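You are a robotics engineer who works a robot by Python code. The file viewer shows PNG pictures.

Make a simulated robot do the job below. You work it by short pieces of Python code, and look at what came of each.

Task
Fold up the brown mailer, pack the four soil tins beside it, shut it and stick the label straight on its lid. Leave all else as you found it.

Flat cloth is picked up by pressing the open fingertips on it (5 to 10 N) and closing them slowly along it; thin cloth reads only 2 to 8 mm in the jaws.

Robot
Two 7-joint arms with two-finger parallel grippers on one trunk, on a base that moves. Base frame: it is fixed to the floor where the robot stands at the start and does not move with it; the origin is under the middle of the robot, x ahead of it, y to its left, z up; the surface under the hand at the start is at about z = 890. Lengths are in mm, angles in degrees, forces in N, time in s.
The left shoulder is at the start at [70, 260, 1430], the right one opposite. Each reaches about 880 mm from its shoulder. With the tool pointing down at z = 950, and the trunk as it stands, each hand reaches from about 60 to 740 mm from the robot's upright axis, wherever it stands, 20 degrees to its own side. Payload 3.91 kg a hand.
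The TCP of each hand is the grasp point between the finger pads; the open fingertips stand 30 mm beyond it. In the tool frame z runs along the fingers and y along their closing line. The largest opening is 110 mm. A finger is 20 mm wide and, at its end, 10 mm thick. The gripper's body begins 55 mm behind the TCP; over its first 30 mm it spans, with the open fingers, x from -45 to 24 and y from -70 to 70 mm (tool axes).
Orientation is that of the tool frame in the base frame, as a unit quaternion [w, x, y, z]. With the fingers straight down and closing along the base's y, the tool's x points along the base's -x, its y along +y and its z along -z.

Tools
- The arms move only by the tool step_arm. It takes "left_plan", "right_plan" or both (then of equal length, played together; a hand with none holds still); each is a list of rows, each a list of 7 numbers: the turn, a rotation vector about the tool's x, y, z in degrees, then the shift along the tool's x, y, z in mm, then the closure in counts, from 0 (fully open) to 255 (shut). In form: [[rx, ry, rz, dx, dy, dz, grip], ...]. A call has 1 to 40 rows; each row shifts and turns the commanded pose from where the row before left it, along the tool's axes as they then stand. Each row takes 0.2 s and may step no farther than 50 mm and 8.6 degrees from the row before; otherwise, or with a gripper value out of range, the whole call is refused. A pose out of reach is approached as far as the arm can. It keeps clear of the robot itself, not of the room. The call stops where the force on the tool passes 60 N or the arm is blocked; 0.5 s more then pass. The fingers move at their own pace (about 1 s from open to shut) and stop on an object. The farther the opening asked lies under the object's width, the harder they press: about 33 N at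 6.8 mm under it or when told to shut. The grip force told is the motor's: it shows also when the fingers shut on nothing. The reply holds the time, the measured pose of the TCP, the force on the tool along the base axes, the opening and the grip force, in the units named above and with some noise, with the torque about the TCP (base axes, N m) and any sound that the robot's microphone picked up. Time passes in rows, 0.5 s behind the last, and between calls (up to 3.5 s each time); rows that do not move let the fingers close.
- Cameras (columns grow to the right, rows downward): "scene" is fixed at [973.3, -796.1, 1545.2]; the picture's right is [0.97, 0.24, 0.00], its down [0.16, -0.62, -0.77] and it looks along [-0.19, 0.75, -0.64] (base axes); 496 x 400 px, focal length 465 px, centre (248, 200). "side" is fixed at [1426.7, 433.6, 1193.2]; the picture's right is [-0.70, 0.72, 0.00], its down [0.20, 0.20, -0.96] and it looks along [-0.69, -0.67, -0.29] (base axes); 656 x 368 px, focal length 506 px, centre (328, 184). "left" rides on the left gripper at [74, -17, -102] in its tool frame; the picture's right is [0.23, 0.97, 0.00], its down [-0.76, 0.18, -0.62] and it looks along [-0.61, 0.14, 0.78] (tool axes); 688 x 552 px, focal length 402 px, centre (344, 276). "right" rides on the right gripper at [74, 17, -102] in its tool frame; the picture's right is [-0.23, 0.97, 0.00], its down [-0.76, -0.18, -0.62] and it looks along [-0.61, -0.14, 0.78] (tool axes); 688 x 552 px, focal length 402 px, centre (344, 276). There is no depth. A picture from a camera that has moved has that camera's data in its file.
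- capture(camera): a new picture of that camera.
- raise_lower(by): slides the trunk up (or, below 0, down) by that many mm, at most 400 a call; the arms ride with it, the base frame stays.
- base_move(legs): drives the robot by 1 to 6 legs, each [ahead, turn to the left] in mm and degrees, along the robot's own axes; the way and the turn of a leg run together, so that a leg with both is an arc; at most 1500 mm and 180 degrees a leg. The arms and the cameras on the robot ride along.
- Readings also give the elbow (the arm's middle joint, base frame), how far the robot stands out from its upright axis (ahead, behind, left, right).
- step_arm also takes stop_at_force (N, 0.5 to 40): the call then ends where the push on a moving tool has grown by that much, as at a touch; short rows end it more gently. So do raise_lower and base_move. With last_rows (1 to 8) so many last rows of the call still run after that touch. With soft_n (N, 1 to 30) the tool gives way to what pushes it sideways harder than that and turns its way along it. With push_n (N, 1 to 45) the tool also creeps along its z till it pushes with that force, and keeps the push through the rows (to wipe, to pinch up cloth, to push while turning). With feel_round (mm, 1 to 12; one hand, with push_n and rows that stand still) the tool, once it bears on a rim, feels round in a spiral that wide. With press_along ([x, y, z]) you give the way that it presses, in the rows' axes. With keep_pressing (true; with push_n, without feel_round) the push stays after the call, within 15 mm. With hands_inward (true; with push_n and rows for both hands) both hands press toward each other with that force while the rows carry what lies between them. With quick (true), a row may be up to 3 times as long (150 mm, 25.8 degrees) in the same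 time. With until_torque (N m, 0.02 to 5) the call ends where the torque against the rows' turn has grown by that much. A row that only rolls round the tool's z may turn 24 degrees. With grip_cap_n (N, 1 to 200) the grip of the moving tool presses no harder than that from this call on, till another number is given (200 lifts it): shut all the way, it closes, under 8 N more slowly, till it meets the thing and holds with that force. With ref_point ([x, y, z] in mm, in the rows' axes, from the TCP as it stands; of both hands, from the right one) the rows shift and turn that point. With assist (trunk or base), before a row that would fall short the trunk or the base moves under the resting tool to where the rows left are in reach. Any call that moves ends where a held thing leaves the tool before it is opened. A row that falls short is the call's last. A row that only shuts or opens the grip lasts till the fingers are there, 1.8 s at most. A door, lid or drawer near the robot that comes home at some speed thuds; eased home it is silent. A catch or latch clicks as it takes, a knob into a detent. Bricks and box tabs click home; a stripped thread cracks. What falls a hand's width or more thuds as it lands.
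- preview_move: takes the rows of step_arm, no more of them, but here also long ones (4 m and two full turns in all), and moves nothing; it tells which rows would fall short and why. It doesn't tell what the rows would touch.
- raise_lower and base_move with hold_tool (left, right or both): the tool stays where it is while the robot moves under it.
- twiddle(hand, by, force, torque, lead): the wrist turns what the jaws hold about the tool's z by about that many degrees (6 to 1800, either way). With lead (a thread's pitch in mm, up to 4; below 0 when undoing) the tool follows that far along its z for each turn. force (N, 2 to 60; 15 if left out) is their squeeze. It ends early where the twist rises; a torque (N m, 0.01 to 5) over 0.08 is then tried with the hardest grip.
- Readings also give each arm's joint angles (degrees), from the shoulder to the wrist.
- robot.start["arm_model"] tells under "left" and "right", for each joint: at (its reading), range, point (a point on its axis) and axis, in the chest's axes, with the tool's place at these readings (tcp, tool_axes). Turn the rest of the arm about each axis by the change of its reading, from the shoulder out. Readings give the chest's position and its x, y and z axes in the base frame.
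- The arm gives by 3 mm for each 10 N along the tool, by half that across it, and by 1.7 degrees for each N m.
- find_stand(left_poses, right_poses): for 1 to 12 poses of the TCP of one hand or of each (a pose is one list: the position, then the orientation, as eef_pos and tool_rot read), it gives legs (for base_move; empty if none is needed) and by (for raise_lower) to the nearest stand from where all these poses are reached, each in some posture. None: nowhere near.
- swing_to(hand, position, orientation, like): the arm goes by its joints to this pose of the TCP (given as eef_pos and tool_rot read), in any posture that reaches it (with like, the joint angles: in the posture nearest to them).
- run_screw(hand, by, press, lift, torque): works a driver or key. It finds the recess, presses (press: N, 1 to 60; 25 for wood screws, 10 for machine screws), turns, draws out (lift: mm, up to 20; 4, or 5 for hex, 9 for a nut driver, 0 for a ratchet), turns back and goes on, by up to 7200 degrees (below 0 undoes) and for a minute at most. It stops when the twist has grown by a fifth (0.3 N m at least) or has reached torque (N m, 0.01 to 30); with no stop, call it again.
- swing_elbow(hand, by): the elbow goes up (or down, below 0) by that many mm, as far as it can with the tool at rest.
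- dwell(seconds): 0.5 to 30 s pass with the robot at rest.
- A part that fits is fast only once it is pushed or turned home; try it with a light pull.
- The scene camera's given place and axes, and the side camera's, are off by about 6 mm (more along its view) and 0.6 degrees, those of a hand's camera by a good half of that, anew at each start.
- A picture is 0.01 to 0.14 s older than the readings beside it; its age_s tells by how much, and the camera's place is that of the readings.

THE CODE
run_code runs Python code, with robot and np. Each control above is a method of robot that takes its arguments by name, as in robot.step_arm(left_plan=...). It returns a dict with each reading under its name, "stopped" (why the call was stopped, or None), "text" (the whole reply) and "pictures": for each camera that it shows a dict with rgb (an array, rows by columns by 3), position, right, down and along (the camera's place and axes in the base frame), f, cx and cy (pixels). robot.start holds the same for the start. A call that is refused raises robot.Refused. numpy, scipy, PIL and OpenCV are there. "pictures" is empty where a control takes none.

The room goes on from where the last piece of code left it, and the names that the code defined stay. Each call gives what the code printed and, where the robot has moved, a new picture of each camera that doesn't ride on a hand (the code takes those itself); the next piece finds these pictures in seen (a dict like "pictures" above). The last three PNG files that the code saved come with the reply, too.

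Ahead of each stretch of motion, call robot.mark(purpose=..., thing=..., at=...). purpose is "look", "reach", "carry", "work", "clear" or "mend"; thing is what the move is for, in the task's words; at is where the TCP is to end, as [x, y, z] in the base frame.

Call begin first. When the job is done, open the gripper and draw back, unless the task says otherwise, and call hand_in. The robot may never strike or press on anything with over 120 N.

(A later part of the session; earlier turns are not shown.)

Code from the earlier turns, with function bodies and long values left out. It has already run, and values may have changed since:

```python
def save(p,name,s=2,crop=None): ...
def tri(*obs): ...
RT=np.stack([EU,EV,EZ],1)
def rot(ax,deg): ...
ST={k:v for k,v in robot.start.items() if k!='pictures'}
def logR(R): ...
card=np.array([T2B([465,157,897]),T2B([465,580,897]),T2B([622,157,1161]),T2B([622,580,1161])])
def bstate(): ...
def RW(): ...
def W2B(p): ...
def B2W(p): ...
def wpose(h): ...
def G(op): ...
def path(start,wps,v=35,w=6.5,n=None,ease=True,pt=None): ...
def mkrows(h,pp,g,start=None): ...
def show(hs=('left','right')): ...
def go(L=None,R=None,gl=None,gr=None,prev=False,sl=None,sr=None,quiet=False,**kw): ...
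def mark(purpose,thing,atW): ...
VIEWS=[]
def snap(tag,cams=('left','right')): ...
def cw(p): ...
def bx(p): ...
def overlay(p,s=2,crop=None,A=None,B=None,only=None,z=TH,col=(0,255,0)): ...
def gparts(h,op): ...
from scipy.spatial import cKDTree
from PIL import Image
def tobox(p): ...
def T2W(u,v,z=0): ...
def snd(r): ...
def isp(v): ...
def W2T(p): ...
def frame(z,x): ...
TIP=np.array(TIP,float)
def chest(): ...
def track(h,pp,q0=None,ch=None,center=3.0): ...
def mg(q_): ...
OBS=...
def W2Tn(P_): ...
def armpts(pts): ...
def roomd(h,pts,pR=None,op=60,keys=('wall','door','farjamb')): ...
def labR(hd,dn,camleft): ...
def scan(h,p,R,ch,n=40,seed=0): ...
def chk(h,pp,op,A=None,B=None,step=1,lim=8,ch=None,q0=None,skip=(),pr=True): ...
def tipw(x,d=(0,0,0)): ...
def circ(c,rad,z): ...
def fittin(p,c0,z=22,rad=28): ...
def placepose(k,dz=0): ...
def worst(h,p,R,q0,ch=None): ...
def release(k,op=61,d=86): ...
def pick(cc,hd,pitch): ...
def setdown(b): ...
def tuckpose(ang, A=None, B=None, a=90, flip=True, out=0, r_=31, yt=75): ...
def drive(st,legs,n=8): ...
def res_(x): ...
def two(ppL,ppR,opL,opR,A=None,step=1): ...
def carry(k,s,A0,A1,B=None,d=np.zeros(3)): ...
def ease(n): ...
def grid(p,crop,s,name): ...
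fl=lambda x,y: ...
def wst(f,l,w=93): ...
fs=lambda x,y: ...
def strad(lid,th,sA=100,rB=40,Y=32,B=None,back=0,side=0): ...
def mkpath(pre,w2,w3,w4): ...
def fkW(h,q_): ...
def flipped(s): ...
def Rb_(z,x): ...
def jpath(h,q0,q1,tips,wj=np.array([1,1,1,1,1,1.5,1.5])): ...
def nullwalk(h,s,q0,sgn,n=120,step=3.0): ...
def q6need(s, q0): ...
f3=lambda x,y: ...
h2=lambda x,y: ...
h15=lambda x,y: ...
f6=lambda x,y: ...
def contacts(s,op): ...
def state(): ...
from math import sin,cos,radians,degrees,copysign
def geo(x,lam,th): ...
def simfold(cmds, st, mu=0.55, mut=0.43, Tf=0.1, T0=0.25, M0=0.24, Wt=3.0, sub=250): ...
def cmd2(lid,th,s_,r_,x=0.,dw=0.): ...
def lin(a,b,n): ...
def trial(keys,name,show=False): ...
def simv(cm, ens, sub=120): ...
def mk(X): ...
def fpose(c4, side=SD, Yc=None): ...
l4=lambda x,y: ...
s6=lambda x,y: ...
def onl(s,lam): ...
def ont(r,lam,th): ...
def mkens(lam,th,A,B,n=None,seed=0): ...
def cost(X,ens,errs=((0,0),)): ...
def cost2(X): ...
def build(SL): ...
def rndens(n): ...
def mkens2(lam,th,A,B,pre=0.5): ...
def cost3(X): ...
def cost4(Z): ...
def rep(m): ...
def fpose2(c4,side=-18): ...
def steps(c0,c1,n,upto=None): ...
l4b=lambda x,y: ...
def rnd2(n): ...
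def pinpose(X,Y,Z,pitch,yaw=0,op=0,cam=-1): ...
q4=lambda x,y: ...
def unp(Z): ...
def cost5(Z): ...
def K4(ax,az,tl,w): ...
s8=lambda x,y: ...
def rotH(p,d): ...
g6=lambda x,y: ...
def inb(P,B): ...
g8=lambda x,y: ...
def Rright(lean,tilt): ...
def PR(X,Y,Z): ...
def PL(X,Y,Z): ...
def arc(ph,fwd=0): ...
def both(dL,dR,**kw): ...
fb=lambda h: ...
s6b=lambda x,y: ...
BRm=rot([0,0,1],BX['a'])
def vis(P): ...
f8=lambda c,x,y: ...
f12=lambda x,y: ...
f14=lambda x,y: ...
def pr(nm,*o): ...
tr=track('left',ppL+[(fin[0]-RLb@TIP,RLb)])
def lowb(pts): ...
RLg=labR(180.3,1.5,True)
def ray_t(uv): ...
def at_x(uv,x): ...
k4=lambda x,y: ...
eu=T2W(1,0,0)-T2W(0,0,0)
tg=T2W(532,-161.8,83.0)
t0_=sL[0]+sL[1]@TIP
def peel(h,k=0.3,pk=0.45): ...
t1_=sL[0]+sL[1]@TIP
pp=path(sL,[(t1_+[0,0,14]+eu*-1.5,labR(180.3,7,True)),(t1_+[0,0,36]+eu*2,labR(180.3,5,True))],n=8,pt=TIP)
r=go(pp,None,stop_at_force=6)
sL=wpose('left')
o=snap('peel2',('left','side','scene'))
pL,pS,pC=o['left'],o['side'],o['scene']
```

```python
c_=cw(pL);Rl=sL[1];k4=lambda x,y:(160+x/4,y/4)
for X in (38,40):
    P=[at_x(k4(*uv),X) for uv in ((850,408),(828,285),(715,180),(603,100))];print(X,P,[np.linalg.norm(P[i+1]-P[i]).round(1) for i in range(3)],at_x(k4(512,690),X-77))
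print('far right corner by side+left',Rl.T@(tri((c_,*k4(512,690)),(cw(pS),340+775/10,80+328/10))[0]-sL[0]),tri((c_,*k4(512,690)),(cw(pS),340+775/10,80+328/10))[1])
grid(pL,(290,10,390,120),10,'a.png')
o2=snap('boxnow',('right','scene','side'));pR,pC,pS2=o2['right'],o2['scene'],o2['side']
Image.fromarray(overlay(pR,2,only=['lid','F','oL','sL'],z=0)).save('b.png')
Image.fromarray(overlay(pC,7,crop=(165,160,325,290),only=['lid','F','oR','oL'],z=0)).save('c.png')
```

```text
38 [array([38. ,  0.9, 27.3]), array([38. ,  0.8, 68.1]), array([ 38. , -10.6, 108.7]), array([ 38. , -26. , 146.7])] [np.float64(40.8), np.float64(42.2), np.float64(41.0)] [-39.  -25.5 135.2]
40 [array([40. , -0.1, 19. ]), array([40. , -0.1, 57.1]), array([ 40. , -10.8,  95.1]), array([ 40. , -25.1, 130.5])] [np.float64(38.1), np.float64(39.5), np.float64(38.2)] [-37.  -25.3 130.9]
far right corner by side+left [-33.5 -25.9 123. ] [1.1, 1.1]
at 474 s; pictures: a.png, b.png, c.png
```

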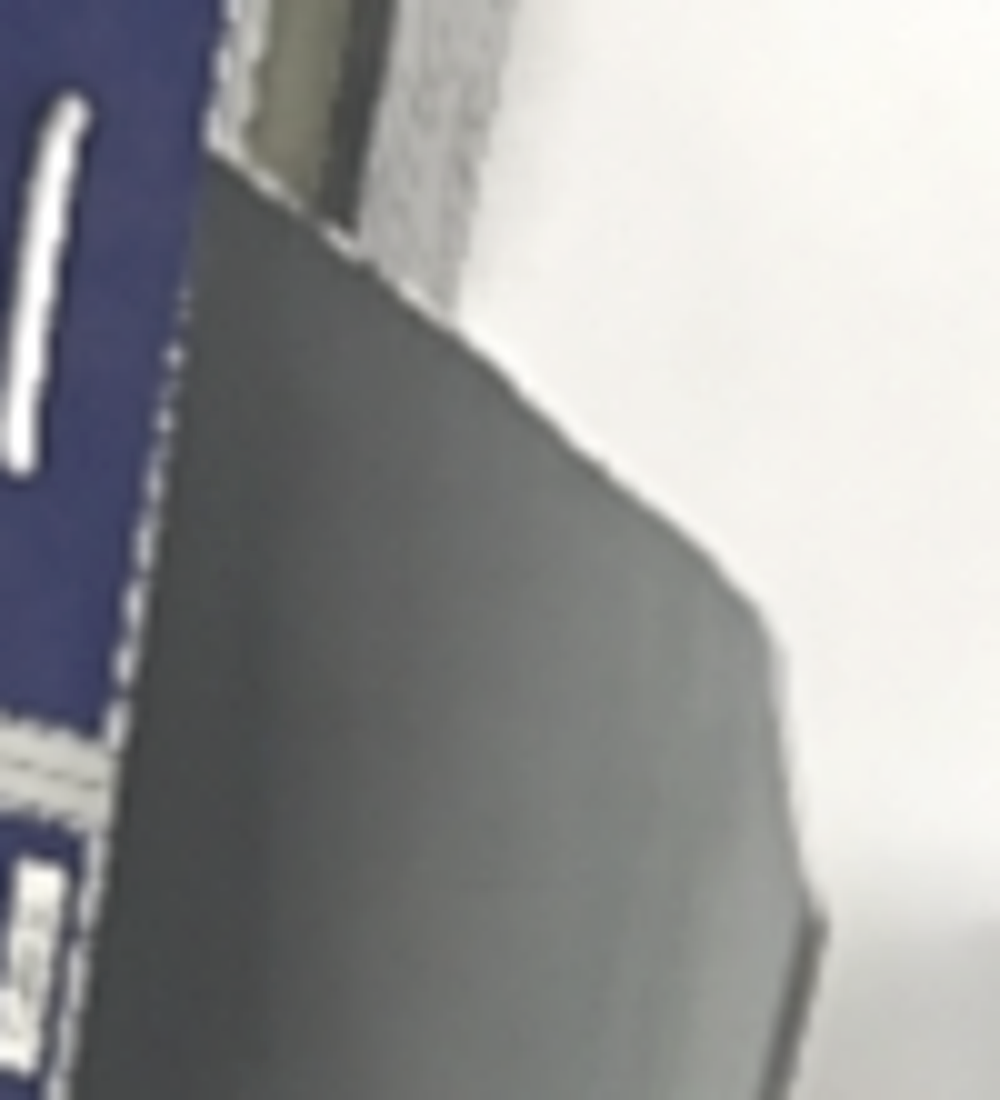

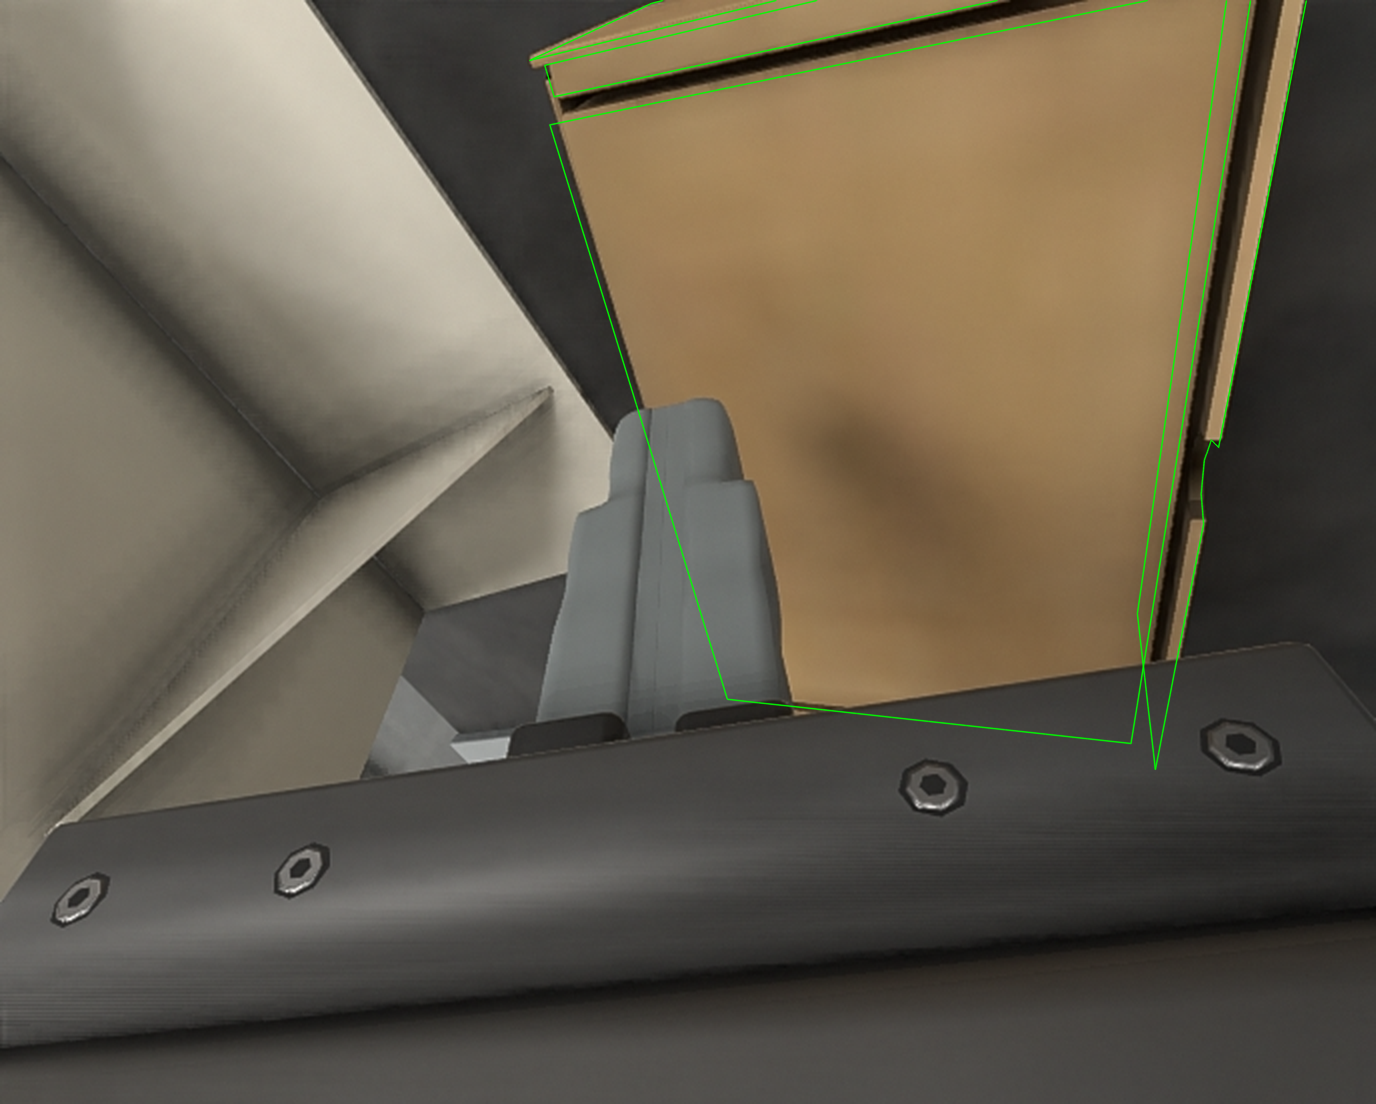

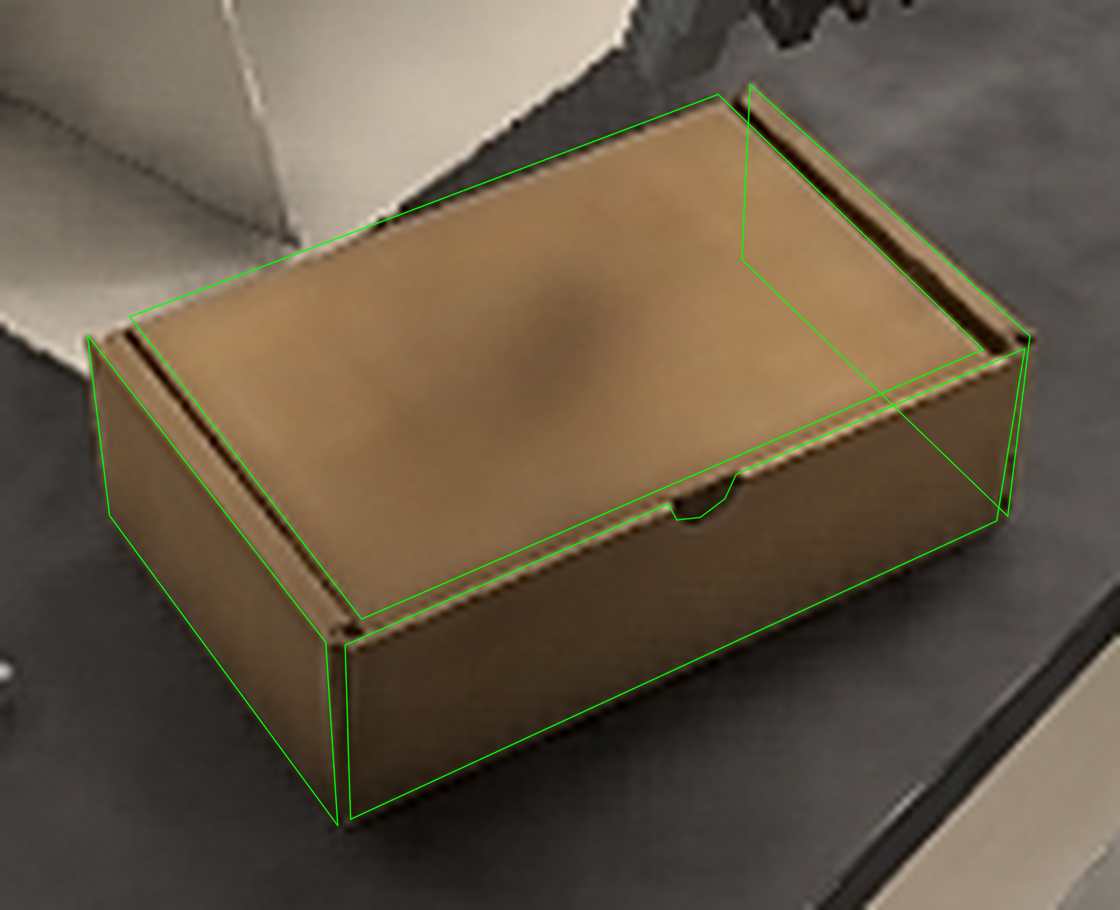

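```python
def RLbox(pitch,yaw=0):
    z=BRm@rot([0,0,1],yaw)@np.array([-cos(radians(pitch)),0,-sin(radians(pitch))]);return frame(z,BRm@rot([0,0,1],yaw)@np.array([0,-1.,0]))
hov=(bx([42,21.5,122]),RLbox(5));print(W2T(hov[0]).round())
mid=(T2W(700,-20,140),labR(172,5,True));mid2=(bx([44,-40,132]),RLbox(5,1))
ppL=path(sL,[mid,mid2,hov],v=34,w=5,pt=TIP);print(len(ppL))
tr=chk('left',ppL,0,step=2);print([round(lowb(t[2])) for t in tr[::2]])
two(ppL,[wpose('right')],0,0,step=2)
r=go(ppL,None,prev=True)
if 'every row' in r['text']:
    mark('carry','label',ppL[-1][0])
    r=go(ppL,None);print(snd(r))
    sL=wpose('left');print(tobox(sL[0]+sL[1]@TIP).round(1),np.degrees(logR(hov[1].T@sL[1])))
    o=snap('labhov',('left','right','side','scene'));pL,pR,pS,pC=o['left'],o['right'],o['side'],o['scene']
    save(pL,'a.png',2);save(pR,'b.png',2);grid(pC,(165,140,325,290),7,'c.png')
```

```text
[839. 202. 122.]
18
0 [ 545. -151.  136.] q [22, 18, -25, 81, 41, -26, -74] e 0.0 arm-box 187 arm-room 119 hand-room 43 []
2 [ 583. -124.  138.] q [19, 16, -27, 87, 45, -27, -79] e 0.0 arm-box 164 arm-room 155 hand-room 53 []
4 [626. -90. 139.] q [17, 13, -31, 93, 50, -27, -85] e 0.0 arm-box 142 arm-room 196 hand-room 86 []
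6 [671. -49. 140.] q [14, 9, -34, 97, 55, -25, -92] e 0.0 arm-box 116 arm-room 238 hand-room 133 []
8 [715.  -4. 140.] q [12, 4, -38, 99, 57, -23, -98] e 0.0 arm-box 96 arm-room 249 hand-room 189 []
10 [758.  45. 138.] q [11, -1, -43, 98, 59, -20, -101] e 0.0 arm-box 94 arm-room 263 hand-room 250 []
12 [795.  96. 136.] q [11, -6, -47, 95, 60, -17, -102] e 0.0 arm-box 105 arm-room 279 hand-room 308 []
14 [820. 143. 132.] q [13, -10, -52, 89, 62, -16, -101] e 0.0 arm-box 110 arm-room 292 hand-room 356 []
16 [835. 185. 125.] q [16, -14, -55, 79, 64, -14, -96] e 0.0 arm-box 107 arm-room 301 hand-room 395 []
Traceback (most recent call last):
  File "code321", line 6, in <module>
    tr=chk('left',ppL,0,step=2);print([round(lowb(t[2])) for t in tr[::2]])
                                             ~~~~^^^^^^
  File "code309", line 3, in lowb
    P_,r_=armpts(pts);T_=W2Tn(P_);return (T_[:,2]-r_)[T_[:,0]<933+r_].min()
                                         ~~~~~~~~~~~~~~~~~~~~~~~~~~~~~~~~^^
ValueError: zero-size array to reduction operation minimum which has no identity
at 474 s; pictures: none, as the robot has not moved
```

```python
def lowb(pts):
    P_,r_=armpts(pts);T_=W2Tn(P_);m=T_[:,0]<933+r_;return (T_[:,2]-r_)[m].min() if m.any() else 999
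print([round(lowb(t[2])) for t in tr[::2]],W2Tn(tr[-1][2]).round())
two(ppL,[wpose('right')],0,0,step=2)
low=[(bx([46,21.5,z])-RLbox(5)@TIP,RLbox(5)) for z in (100,82)]
r=go(ppL+low,None,prev=True)
if 'every row' in r['text']:
    mark('carry','label',ppL[-1][0])
    r=go(ppL,None);print(snd(r))
    sL=wpose('left');print(tobox(sL[0]+sL[1]@TIP).round(1),np.degrees(logR(hov[1].T@sL[1])))
    o=snap('labhov',('left','right','side','scene'));pL,pR,pS,pC=o['left'],o['right'],o['side'],o['scene']
    save(pL,'a.png',2);save(pR,'b.png',2);grid(pC,(165,140,325,290),7,'c.png')
```

```text
[71, 61, 59, 68, 74, 90, 99, 98, 999] [[1231. -233.  466.]
 [1200. -298.  466.]
 [1183. -256.  362.]
 [1143. -128.  131.]
 [1118.  104.  129.]
 [1045.  129.  141.]
 [ 994.  147.  136.]]
hands [292, 269, 242, 212, 167, 128, 91, 67, 49]
PREVIEW 20 left hand would fall short: row 18 (row 18: the arm would meet the robot's body; short by 19.0 mm and 0.0 degrees; another posture of the arm reaches the last pose; with assist the robot looks for a place from which the rows are in reach)
at 474 s; pictures: scene, side
```

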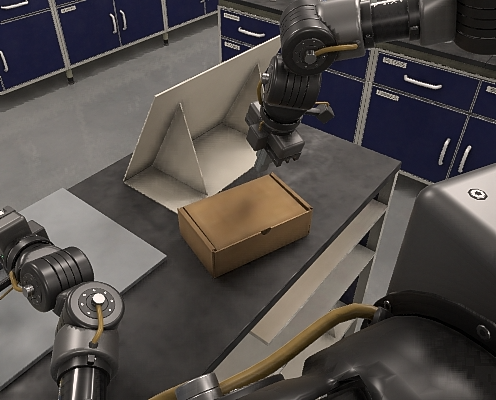

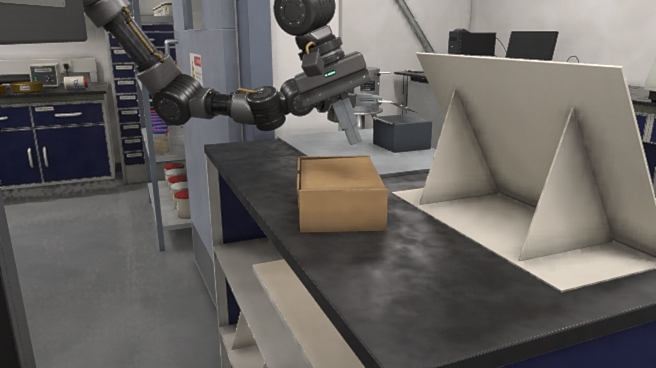

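```python
chN=chest();lay=(bx([46,21.5,82])-RLbox(5)@TIP,RLbox(5))
for a in sorted(scan('left',*lay,chN,n=50),key=lambda a:a[2][3][2]): print(a[0].round().astype(int).tolist(),W2Tn(a[2])[3].round(),round(roomd('left',a[2])))
def parts(pl,pr_,ol=0,or_=0):
    out=[]
    for n1,a in gparts('left',ol).items():
        for n2,b in gparts('right',or_).items():
            d=cKDTree(a@pl[1].T+pl[0]).query(b@pr_[1].T+pr_[0])[0].min()
            if d<60: out.append((n1,n2,round(d)))
    return out
print(parts(ppL[-1],wpose('right')))
for tl in (-22,-12):
    for x in (-48,-15,5): R_=Rright(0,tl);print(tl,x,parts(lay,(bx([x,20,71])-R_@TIP,R_)))
print(bstate())
```

```text
[16, -17, -55, 67, 63, -8, -88] [1154. -128.  129.] 357
[66, -12, -121, 72, -46, -100, 78] [951. -63. 301.] 305
[67, -11, -125, 74, -31, -100, 67] [943. -68. 306.] 299
[('f+', 'f+', 45), ('f+', 'body', 49), ('f-', 'f+', 50), ('body', 'body', 54)]
-22 -48 [('f+', 'body', 36), ('f-', 'body', 45)]
-22 -15 [('f+', 'f+', 32), ('f+', 'f-', 48), ('f+', 'body', 26), ('f-', 'f+', 36), ('f-', 'f-', 52), ('f-', 'body', 42), ('body', 'body', 41)]
-22 5 [('f+', 'f+', 14), ('f+', 'f-', 30), ('f+', 'body', 25), ('f-', 'f+', 18), ('f-', 'f-', 34), ('f-', 'body', 41), ('body', 'body', 22)]
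-12 -48 [('f+', 'body', 53)]
-12 -15 [('f+', 'f+', 39), ('f+', 'f-', 55), ('f+', 'body', 42), ('f-', 'f+', 41), ('f-', 'f-', 57), ('f-', 'body', 58)]
-12 5 [('f+', 'f+', 19), ('f+', 'f-', 35), ('f+', 'body', 40), ('f-', 'f+', 23), ('f-', 'f-', 38), ('f-', 'body', 56), ('body', 'body', 41)]
(np.float64(1371.8), np.float64(-96.7), 153.9)
at 474 s; pictures: none, as the robot has not moved
```

```python
x_,y_,h_=ST['robot x, y, heading'];ax_=np.array([x_,y_,0.])
def virt(pp,ahead,turn,up):
    # poses as they would lie for the present stand if the base had moved
    Rz=rot([0,0,1],turn);fw_=np.array([cos(radians(h_+turn/2)),sin(radians(h_+turn/2)),0]);new=ax_+fw_*ahead+[0,0,up]
    return [(B2W(ax_+Rz.T@(W2B(p)-new)),RW().T@Rz.T@RW()@R) for p,R in pp]
def tryst(ahead,turn,up,pitch):
    Rp=RLbox(pitch);ends=virt([(bx([44,-40,132+pitch]),Rp),(bx([44,21.5,115+pitch]),Rp),(bx([46,24,82]),Rp),(bx([75,24,84]),Rp)],ahead,turn,up)
    pp=path(sL,ends,v=38,w=6,pt=TIP);r=robot.preview_move(left_plan=mkrows('left',pp,255));q=track('left',pp)[-2][0]
    R_=Rright(0,-22);e=track('right',virt([(bx([-48,20,71])-R_@TIP,R_)]*2,ahead,turn,up))[-1]
    print((ahead,turn,up,pitch),q.round().astype(int).tolist(),r['text'][:110],'| right q4',round(e[0][3]),round(e[1],1))
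for a in ((0,0,0,12),(0,0,0,20),(0,0,70,5),(0,0,-80,5),(-40,0,0,5),(0,-8,0,5),(0,-15,0,5),(0,-12,-60,5)): tryst(*a)
```

```text
(0, 0, 0, 12) [18, -16, -58, 71, 66, -20, -91] left hand would fall short: row 15, 18 (row 15: the arm would meet the robot's body; short by 11.0 mm and 0.0  | right q4 44 0.0
(0, 0, 0, 20) [20, -16, -59, 75, 69, -32, -95] left hand would fall short: row 14 (row 14: the arm would meet the robot's body; short by 38.0 mm and 0.0 degr | right q4 44 0.0
(0, 0, 70, 5) [18, -20, -56, 45, 63, 0, -71] left hand would fall short: row 15, 18 (row 15: the arm would meet the robot's body; short by 28.0 mm and 0.0  | right q4 31 0.0
(0, 0, -80, 5) [17, -17, -56, 82, 67, -16, -102] left hand would fall short: row 14, 15, 18 (row 14: the arm would meet the robot's body; short by 11.0 mm and  | right q4 53 0.0
(-40, 0, 0, 5) [24, -16, -61, 57, 65, -14, -78] left hand would fall short: row 16 (row 16: the arm would meet the robot's body; short by 9.0 mm and 0.0 degre | right q4 20 0.1
(0, -8, 0, 5) [12, -13, -48, 76, 64, -7, -93] left hand would fall short: row 16 (row 16: the arm would meet the robot's body; short by 10.0 mm and 0.0 degr | right q4 29 2.7
(0, -15, 0, 5) [8, -11, -41, 83, 64, -5, -97] every row is in reach | right q4 21 44.5
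(0, -12, -60, 5) [11, -13, -44, 92, 66, -11, -107] left hand would fall short: row 15 (row 15: the arm would meet the robot's body; short by 5.0 mm and 0.0 degre | right q4 29 0.0
at 474 s; pictures: scene, side
```

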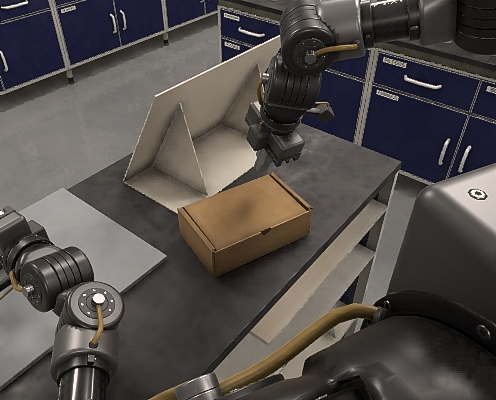

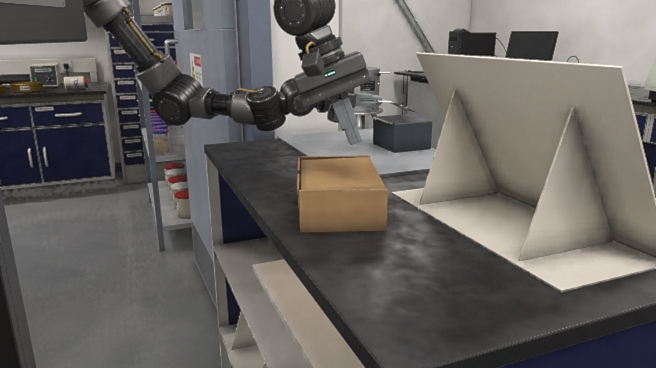

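```python
for a in ((50,-18,0,5),(60,-22,0,5),(80,-26,0,5),(100,-30,0,5),(70,-22,60,5),(110,-28,60,5)): tryst(*a)
print(ST['stands out'],[ (j) for j in robot.start['arm_model']['left']['range']])
```

```text
(50, -18, 0, 5) [-1, -11, -39, 94, 64, -1, -103] every row is in reach | right q4 32 28.0
(60, -22, 0, 5) [-4, -10, -36, 98, 64, 0, -104] every row is in reach | right q4 36 59.0
(80, -26, 0, 5) [-9, -10, -33, 104, 64, 2, -106] every row is in reach | right q4 44 73.2
(100, -30, 0, 5) [-14, -9, -31, 109, 64, 4, -106] every row is in reach | right q4 51 70.1
(70, -22, 60, 5) [-5, -10, -34, 86, 63, 6, -93] every row is in reach | right q4 38 43.7
(110, -28, 60, 5) [-14, -10, -31, 95, 63, 10, -95] every row is in reach | right q4 46 54.8
[737.0, 284.0, 455.0, 328.0] [[-66.0, 170.0], [-23.0, 147.0], [-147.0, 147.0], [2.0, 144.0], [-84.0, 84.0], [-115.0, 115.0], [-172.0, 172.0]]
at 474 s; pictures: scene, side
```

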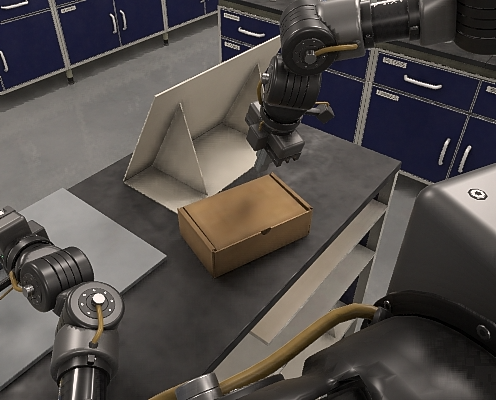

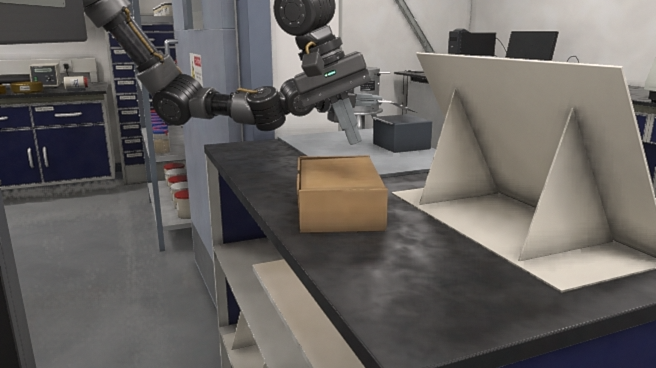

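```python
for st in ((45,-16,0),(60,-18,0),(80,-20,0)):
    tryst(*st,5)
    for lean,tl,yw in ((15,-22,0),(25,-20,0),(25,-20,-20),(20,-25,-35),(30,-25,0),(15,-25,20)):
        R_=rot([0,0,1],yw)@Rright(lean,tl);pz=[(bx(p)-R_@TIP,R_) for p in ([-20,70,135],[-20,70,135],[-48,20,71],[-48,0,71],[45,0,68])]
        t_=track('right',virt(pz,*st));print('   ',lean,tl,yw,[round(x[1],1) for x in t_[1:]],t_[3][0].round().astype(int).tolist(),round(min(mg(x[0]).min() for x in t_[1:])))
```

```text
(45, -16, 0, 5) [1, -11, -41, 91, 64, -2, -102] every row is in reach | right q4 35 3.4
    15 -22 0 [0.0, 25.7, 35.5, 0.0] [52, -23, -53, 48, -27, -80, -28] 0
    25 -20 0 [4.5, 45.4, 55.6, 10.0] [51, -23, -59, 50, -17, -86, -34] 0
    25 -20 -20 [33.2, 75.8, 85.7, 38.8] [50, -23, -56, 52, -18, -92, -18] 0
    20 -25 -35 [36.1, 78.4, 88.2, 41.5] [51, -23, -56, 50, -23, -91, 1] 0
    30 -25 0 [1.0, 45.8, 56.1, 10.4] [52, -23, -66, 50, -16, -88, -29] 0
    15 -25 20 [0.0, 0.0, 4.7, 0.0] [55, -23, -54, 44, -33, -69, -39] 0
(60, -18, 0, 5) [-2, -11, -39, 95, 64, 0, -103] every row is in reach | right q4 35 17.9
    15 -22 0 [9.5, 33.2, 43.7, 0.0] [47, -23, -53, 54, -19, -84, -37] 0
    25 -20 0 [10.7, 49.8, 60.1, 15.7] [49, -23, -62, 54, -15, -87, -35] 0
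    25 -20 -20 [39.6, 80.0, 90.1, 44.8] [49, -23, -59, 55, -21, -92, -15] 0
    20 -25 -35 [41.3, 82.6, 92.5, 46.4] [49, -23, -59, 54, -23, -91, 2] 0
    30 -25 0 [6.7, 48.5, 59.0, 15.8] [50, -23, -70, 54, -10, -88, -33] 0
    15 -25 20 [0.0, 0.4, 13.6, 0.0] [56, -23, -57, 46, -42, -68, -28] 0
(80, -20, 0, 5) [-6, -11, -39, 99, 64, 1, -105] every row is in reach | right q4 38 26.3
    15 -22 0 [20.9, 33.6, 44.1, 0.0] [46, -23, -58, 58, -23, -83, -31] 0
    25 -20 0 [44.0, 53.9, 64.2, 19.2] [48, -23, -64, 58, -23, -88, -28] 0
    25 -20 -20 [75.2, 82.1, 92.3, 48.3] [45, -23, -65, 60, -3, -94, -29] 0
    20 -25 -35 [78.0, 84.9, 95.1, 51.0] [45, -23, -65, 60, -3, -94, -15] 0
    30 -25 0 [10.4, 52.5, 63.1, 19.8] [47, -23, -75, 59, 7, -89, -47] 0
    15 -25 20 [0.0, 4.4, 16.7, 0.0] [53, -23, -59, 51, -43, -71, -27] 0
at 474 s; pictures: scene, side
```

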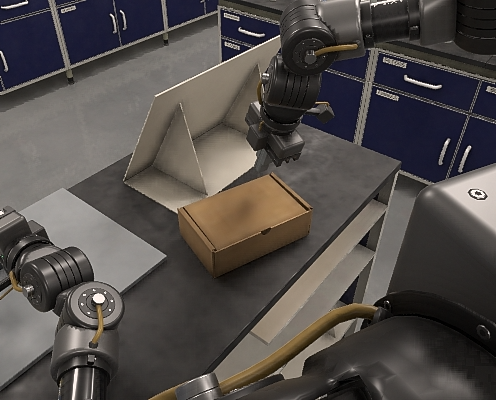

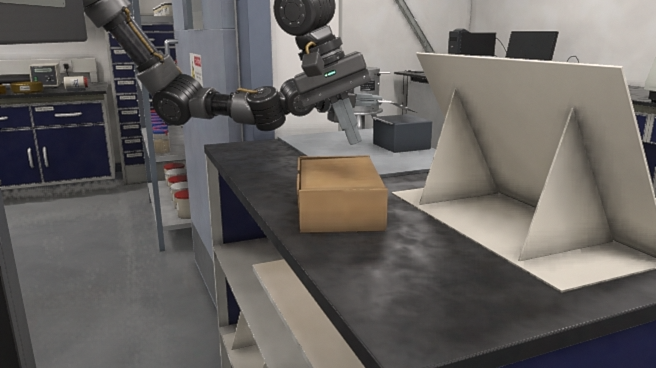

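```python
for st in ((45,-16,0),(60,-18,0)):
    for lean,tl,yw in ((-10,-22,0),(-20,-20,0),(-25,-15,0),(-30,-20,0),(-20,-25,15),(-25,-25,0)):
        R_=rot([0,0,1],yw)@Rright(lean,tl);pz=[(bx(p)-R_@TIP,R_) for p in ([-20,70,135],[-20,70,135],[-48,20,71],[-48,0,71],[45,0,68])]
        t_=track('right',virt(pz,*st));print(st,lean,tl,yw,[round(x[1],1) for x in t_[1:]],t_[3][0].round().astype(int).tolist(),round(min(mg(x[0]).min() for x in t_[1:])),parts(lay,pz[2]))
```

```text
(45, -16, 0) -10 -22 0 [0.0, 0.0, 0.0, 0.0] [63, -23, -45, 29, -51, -50, -16] 0 [('f+', 'body', 35), ('f-', 'body', 44)]
(45, -16, 0) -20 -20 0 [0.0, 0.0, 0.1, 0.0] [78, -22, -106, 28, -48, 12, 30] 1 [('f+', 'body', 39), ('f-', 'body', 48)]
(45, -16, 0) -25 -15 0 [0.0, 0.1, 1.8, 0.0] [84, -23, -137, 32, -22, 36, 62] 0 [('f+', 'body', 48), ('f-', 'body', 56)]
(45, -16, 0) -30 -20 0 [0.0, 0.0, 0.0, 0.0] [77, -18, -106, 29, -41, 22, 29] 5 [('f+', 'body', 41), ('f-', 'body', 49)]
(45, -16, 0) -20 -25 15 [0.0, 0.0, 0.1, 0.0] [79, -21, -110, 28, -43, 21, 18] 2 [('f+', 'body', 39), ('f-', 'body', 48)]
(45, -16, 0) -25 -25 0 [0.0, 0.0, 0.0, 0.0] [73, -14, -89, 38, -48, -1, 18] 9 [('f+', 'body', 32), ('f-', 'body', 40)]
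(60, -18, 0) -10 -22 0 [0.0, 0.0, 3.4, 0.0] [63, -23, -52, 33, -55, -46, -7] 0 [('f+', 'body', 35), ('f-', 'body', 44)]
(60, -18, 0) -20 -20 0 [0.0, 0.0, 0.1, 0.0] [77, -23, -99, 29, -51, 7, 26] 0 [('f+', 'body', 39), ('f-', 'body', 48)]
(60, -18, 0) -25 -15 0 [0.0, 0.1, 4.4, 0.0] [84, -23, -130, 35, -28, 31, 55] 0 [('f+', 'body', 48), ('f-', 'body', 56)]
(60, -18, 0) -30 -20 0 [0.0, 0.0, 0.0, 0.0] [76, -19, -102, 31, -44, 18, 26] 4 [('f+', 'body', 41), ('f-', 'body', 49)]
(60, -18, 0) -20 -25 15 [0.0, 0.0, 0.1, 0.0] [78, -21, -105, 30, -46, 16, 14] 2 [('f+', 'body', 39), ('f-', 'body', 48)]
(60, -18, 0) -25 -25 0 [0.0, 0.0, 0.0, 0.0] [72, -15, -88, 41, -48, -3, 19] 8 [('f+', 'body', 32), ('f-', 'body', 40)]
at 474 s; pictures: none, as the robot has not moved
```

```python
import inspect
print(ST.keys())
P=snap('s0',['scene','side','left','right'])
```

```text
dict_keys(['stopped', 'text', 't', 'left_eef_pos', 'left_tool_rot', 'left_ft_force', 'left_wrist_torque', 'left_gripper_width', 'left_gripper_force', 'left_joint angles', 'left_elbow', 'right_eef_pos', 'right_tool_rot', 'right_ft_force', 'right_wrist_torque', 'right_gripper_width', 'right_gripper_force', 'right_joint angles', 'right_elbow', 'trunk travel left (down, up)', 'robot x, y, heading', 'stands out', 'chest position', 'chest axes', 'arm_model', 'taken', 'cut short', "left joints allow a turn about the tool's z of", "right joints allow a turn about the tool's z of", 'left_mean force', 'right_mean force', 'right_still pressing with', 'stopped in row 6 (left hand)', 'stopped in row 8 (left hand)', 'left_still pressing with', 'stops so far', 'stopped in row 20 (right hand)', 'stopped in row 11 (left hand)', 'stopped in row 3 (left hand)', 'stopped in row 5 (right hand)', 'heard', 'stopped in row 17 (right hand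)', 'stopped in row 10 (right hand)', 'stopped in row 18 (left hand)', 'stopped in row 19 (left hand)', 'right hand out of reach, approached as far as the arm can', 'stopped in row 6 (right hand)', 'stopped in row 8 (right hand)', 'stopped in row 13 (right hand)', 'stopped in row 5 (left hand)'])
at 474 s; pictures: none, as the robot has not moved
```

```python
save(P['scene'],'a.png',2);save(P['left'],'b.png',1.4);save(P['right'],'c.png',1.4)
show();print(bstate(),ST['stands out'],ST['trunk travel left (down, up)'])
```

```text
left tcp [250.2 412.7 137.9] tip [280.  414.3 135.2] z [0.99, 0.05, -0.09] x [-0.05, 1.0, -0.01] F [0.8 0.3 0. ] op 0.2 32.7 q [23, 18, -22, 78, 38, -24, -73]
right tcp [ 31.4  -4.7 158.8] tip [ 41.6  -7.8 130.8] z [0.34, -0.1, -0.93] x [-0.29, -0.96, 0.0] F [ 0.4 -0.7  0.6] op 0.0 7.9 q [93, 3, -110, 66, -62, -7, 58]
(np.float64(1371.8), np.float64(-96.7), 153.9) [737.0, 284.0, 455.0, 328.0] [-867.0, 73.0]
at 474 s; pictures: a.png, b.png, c.png
```

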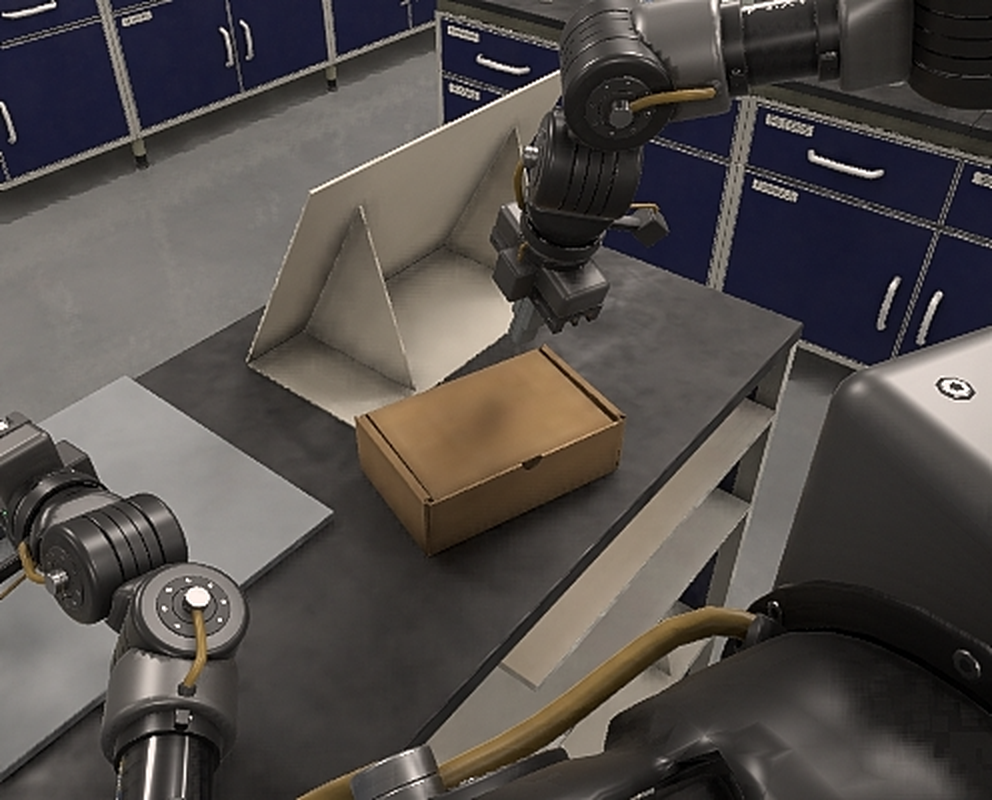

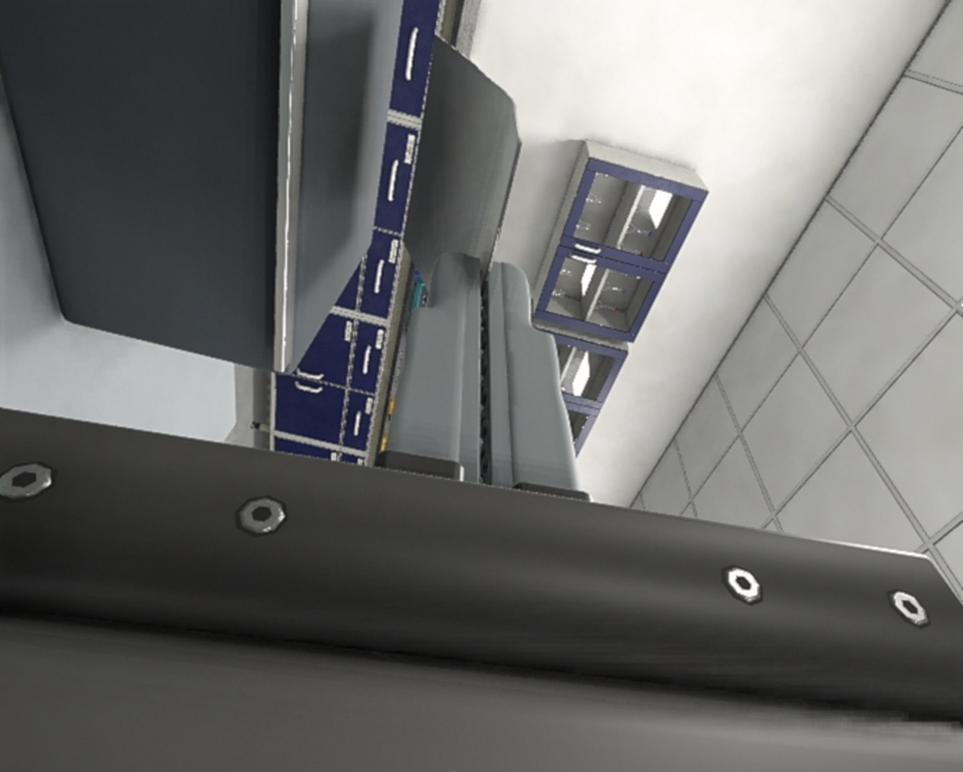

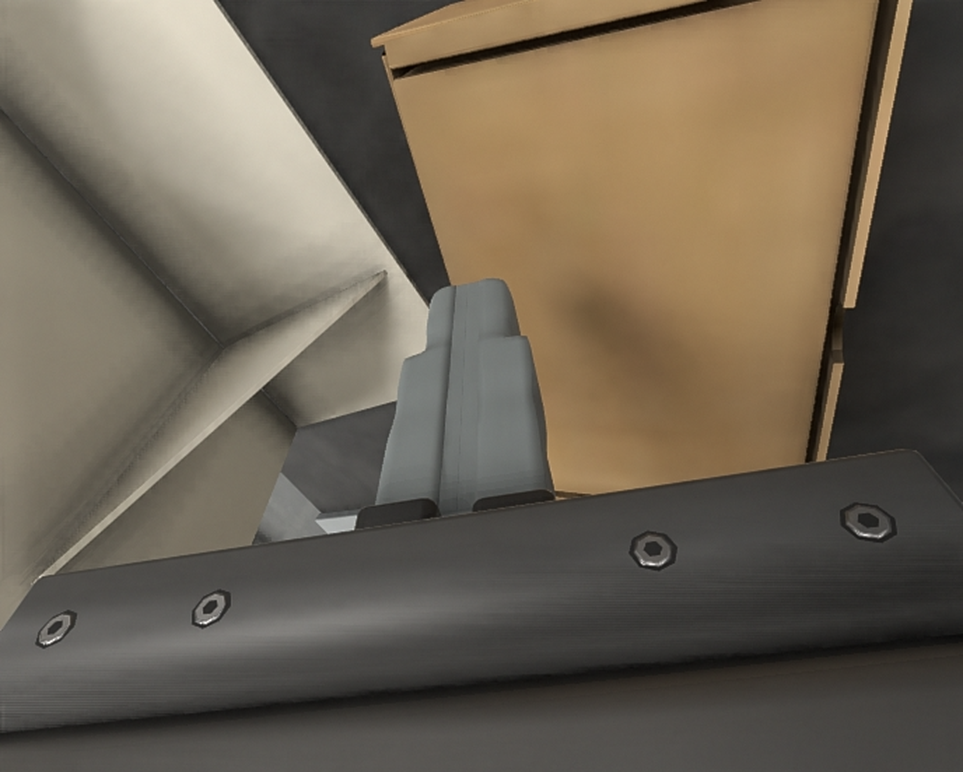

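```python
save(P['side'],'a.png',2)
print([(i,v['cam'],v['tag']) for i,v in enumerate(VIEWS)][:40])
print(len(VIEWS))
print(OBS)
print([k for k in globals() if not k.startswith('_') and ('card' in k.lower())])
```

```text
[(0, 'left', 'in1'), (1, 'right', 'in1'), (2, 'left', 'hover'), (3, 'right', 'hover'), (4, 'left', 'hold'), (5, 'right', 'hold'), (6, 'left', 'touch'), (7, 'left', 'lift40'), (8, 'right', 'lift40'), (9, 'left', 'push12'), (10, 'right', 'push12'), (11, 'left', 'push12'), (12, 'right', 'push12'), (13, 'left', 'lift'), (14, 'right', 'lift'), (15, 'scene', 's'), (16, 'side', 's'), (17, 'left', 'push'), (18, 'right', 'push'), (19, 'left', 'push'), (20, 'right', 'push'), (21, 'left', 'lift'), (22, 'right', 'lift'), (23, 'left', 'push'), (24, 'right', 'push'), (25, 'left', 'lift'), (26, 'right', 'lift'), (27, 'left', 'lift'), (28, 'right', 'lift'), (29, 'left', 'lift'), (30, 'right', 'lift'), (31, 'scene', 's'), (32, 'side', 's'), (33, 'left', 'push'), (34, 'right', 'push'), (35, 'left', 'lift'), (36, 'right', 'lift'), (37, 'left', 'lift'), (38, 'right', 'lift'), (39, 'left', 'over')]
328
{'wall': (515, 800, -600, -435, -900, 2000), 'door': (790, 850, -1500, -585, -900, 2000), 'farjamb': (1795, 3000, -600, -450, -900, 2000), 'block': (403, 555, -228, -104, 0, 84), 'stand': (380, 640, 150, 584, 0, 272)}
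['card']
at 474 s; pictures: a.png
```

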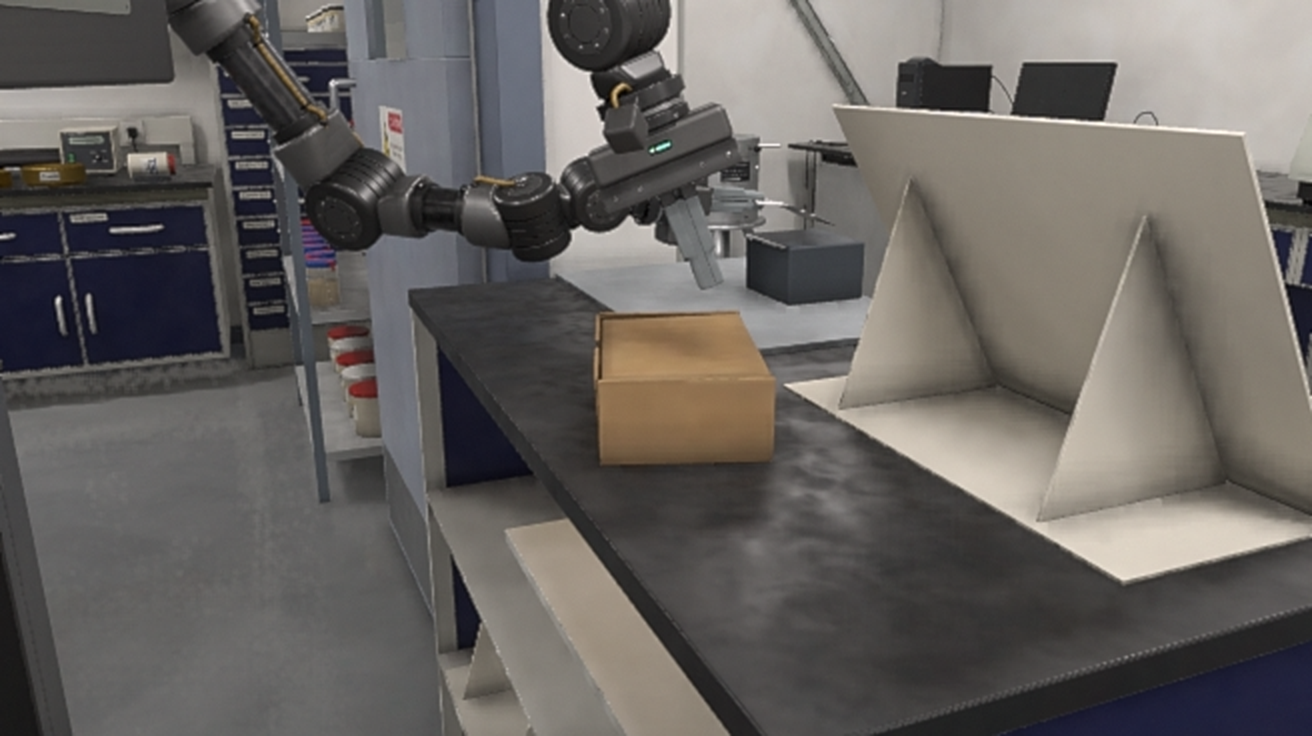

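```python
print(type(card))
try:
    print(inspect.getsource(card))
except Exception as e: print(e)
import glob,os
fs=sorted(glob.glob('*.png'),key=os.path.getmtime);print(fs)
print([(i,v['cam'],v['tag']) for i,v in enumerate(VIEWS)][280:])
```

```text
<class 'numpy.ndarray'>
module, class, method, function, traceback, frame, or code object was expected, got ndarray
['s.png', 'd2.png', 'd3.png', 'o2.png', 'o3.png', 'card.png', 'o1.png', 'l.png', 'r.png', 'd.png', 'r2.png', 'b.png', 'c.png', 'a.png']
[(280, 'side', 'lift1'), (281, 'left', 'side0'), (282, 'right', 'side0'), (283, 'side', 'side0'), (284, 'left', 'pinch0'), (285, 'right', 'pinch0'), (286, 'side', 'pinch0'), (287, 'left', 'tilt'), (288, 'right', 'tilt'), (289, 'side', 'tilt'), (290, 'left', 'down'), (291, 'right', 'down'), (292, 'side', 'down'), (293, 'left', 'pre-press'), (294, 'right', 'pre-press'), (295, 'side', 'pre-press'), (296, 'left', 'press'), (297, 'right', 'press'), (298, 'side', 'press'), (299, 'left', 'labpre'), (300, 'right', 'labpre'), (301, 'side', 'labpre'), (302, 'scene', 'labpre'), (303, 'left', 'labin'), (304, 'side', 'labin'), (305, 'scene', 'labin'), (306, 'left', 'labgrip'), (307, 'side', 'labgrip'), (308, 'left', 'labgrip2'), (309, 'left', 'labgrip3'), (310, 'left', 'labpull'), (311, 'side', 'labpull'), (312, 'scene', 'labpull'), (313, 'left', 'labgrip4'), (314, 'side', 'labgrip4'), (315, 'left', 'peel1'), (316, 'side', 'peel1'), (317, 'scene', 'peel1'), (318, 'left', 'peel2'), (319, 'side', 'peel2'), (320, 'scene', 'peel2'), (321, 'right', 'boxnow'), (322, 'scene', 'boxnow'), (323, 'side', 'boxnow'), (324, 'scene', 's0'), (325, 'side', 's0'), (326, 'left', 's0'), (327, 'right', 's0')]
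at 474 s; pictures: none, as the robot has not moved
```

```python
print(card.shape)
save(card,'a.png',1.0 if card.shape[1]>1000 else 1.5)
save(VIEWS[302],'b.png',3,(0,100,250,350))
save(VIEWS[303],'c.png',1.4)
```

```text
(4, 3)
Traceback (most recent call last):
  File "code333", line 2, in <module>
    save(card,'a.png',1.0 if card.shape[1]>1000 else 1.5)
    ~~~~^^^^^^^^^^^^^^^^^^^^^^^^^^^^^^^^^^^^^^^^^^^^^^^^^
  File "code1", line 15, in save
    im=im.resize((int(im.width*s),int(im.height*s)),Image.LANCZOS); im.save(name)
                                                                    ~~~~~~~^^^^^^
OSError: cannot write mode F as PNG
at 474 s; pictures: none, as the robot has not moved
```

View card.png

```text
The path card.png is not an absolute path, it should start with `/`. Maybe you meant /card.png?
```

```python
print(os.getcwd())
im=Image.open('card.png');print(im.size);im.save('a.png')
save(VIEWS[302],'b.png',3,(0,100,250,350))
save(VIEWS[303],'c.png',1.4)
```

```text
/workdir/runs/start0
(1680, 1220)
at 474 s; pictures: a.png, b.png, c.png
```

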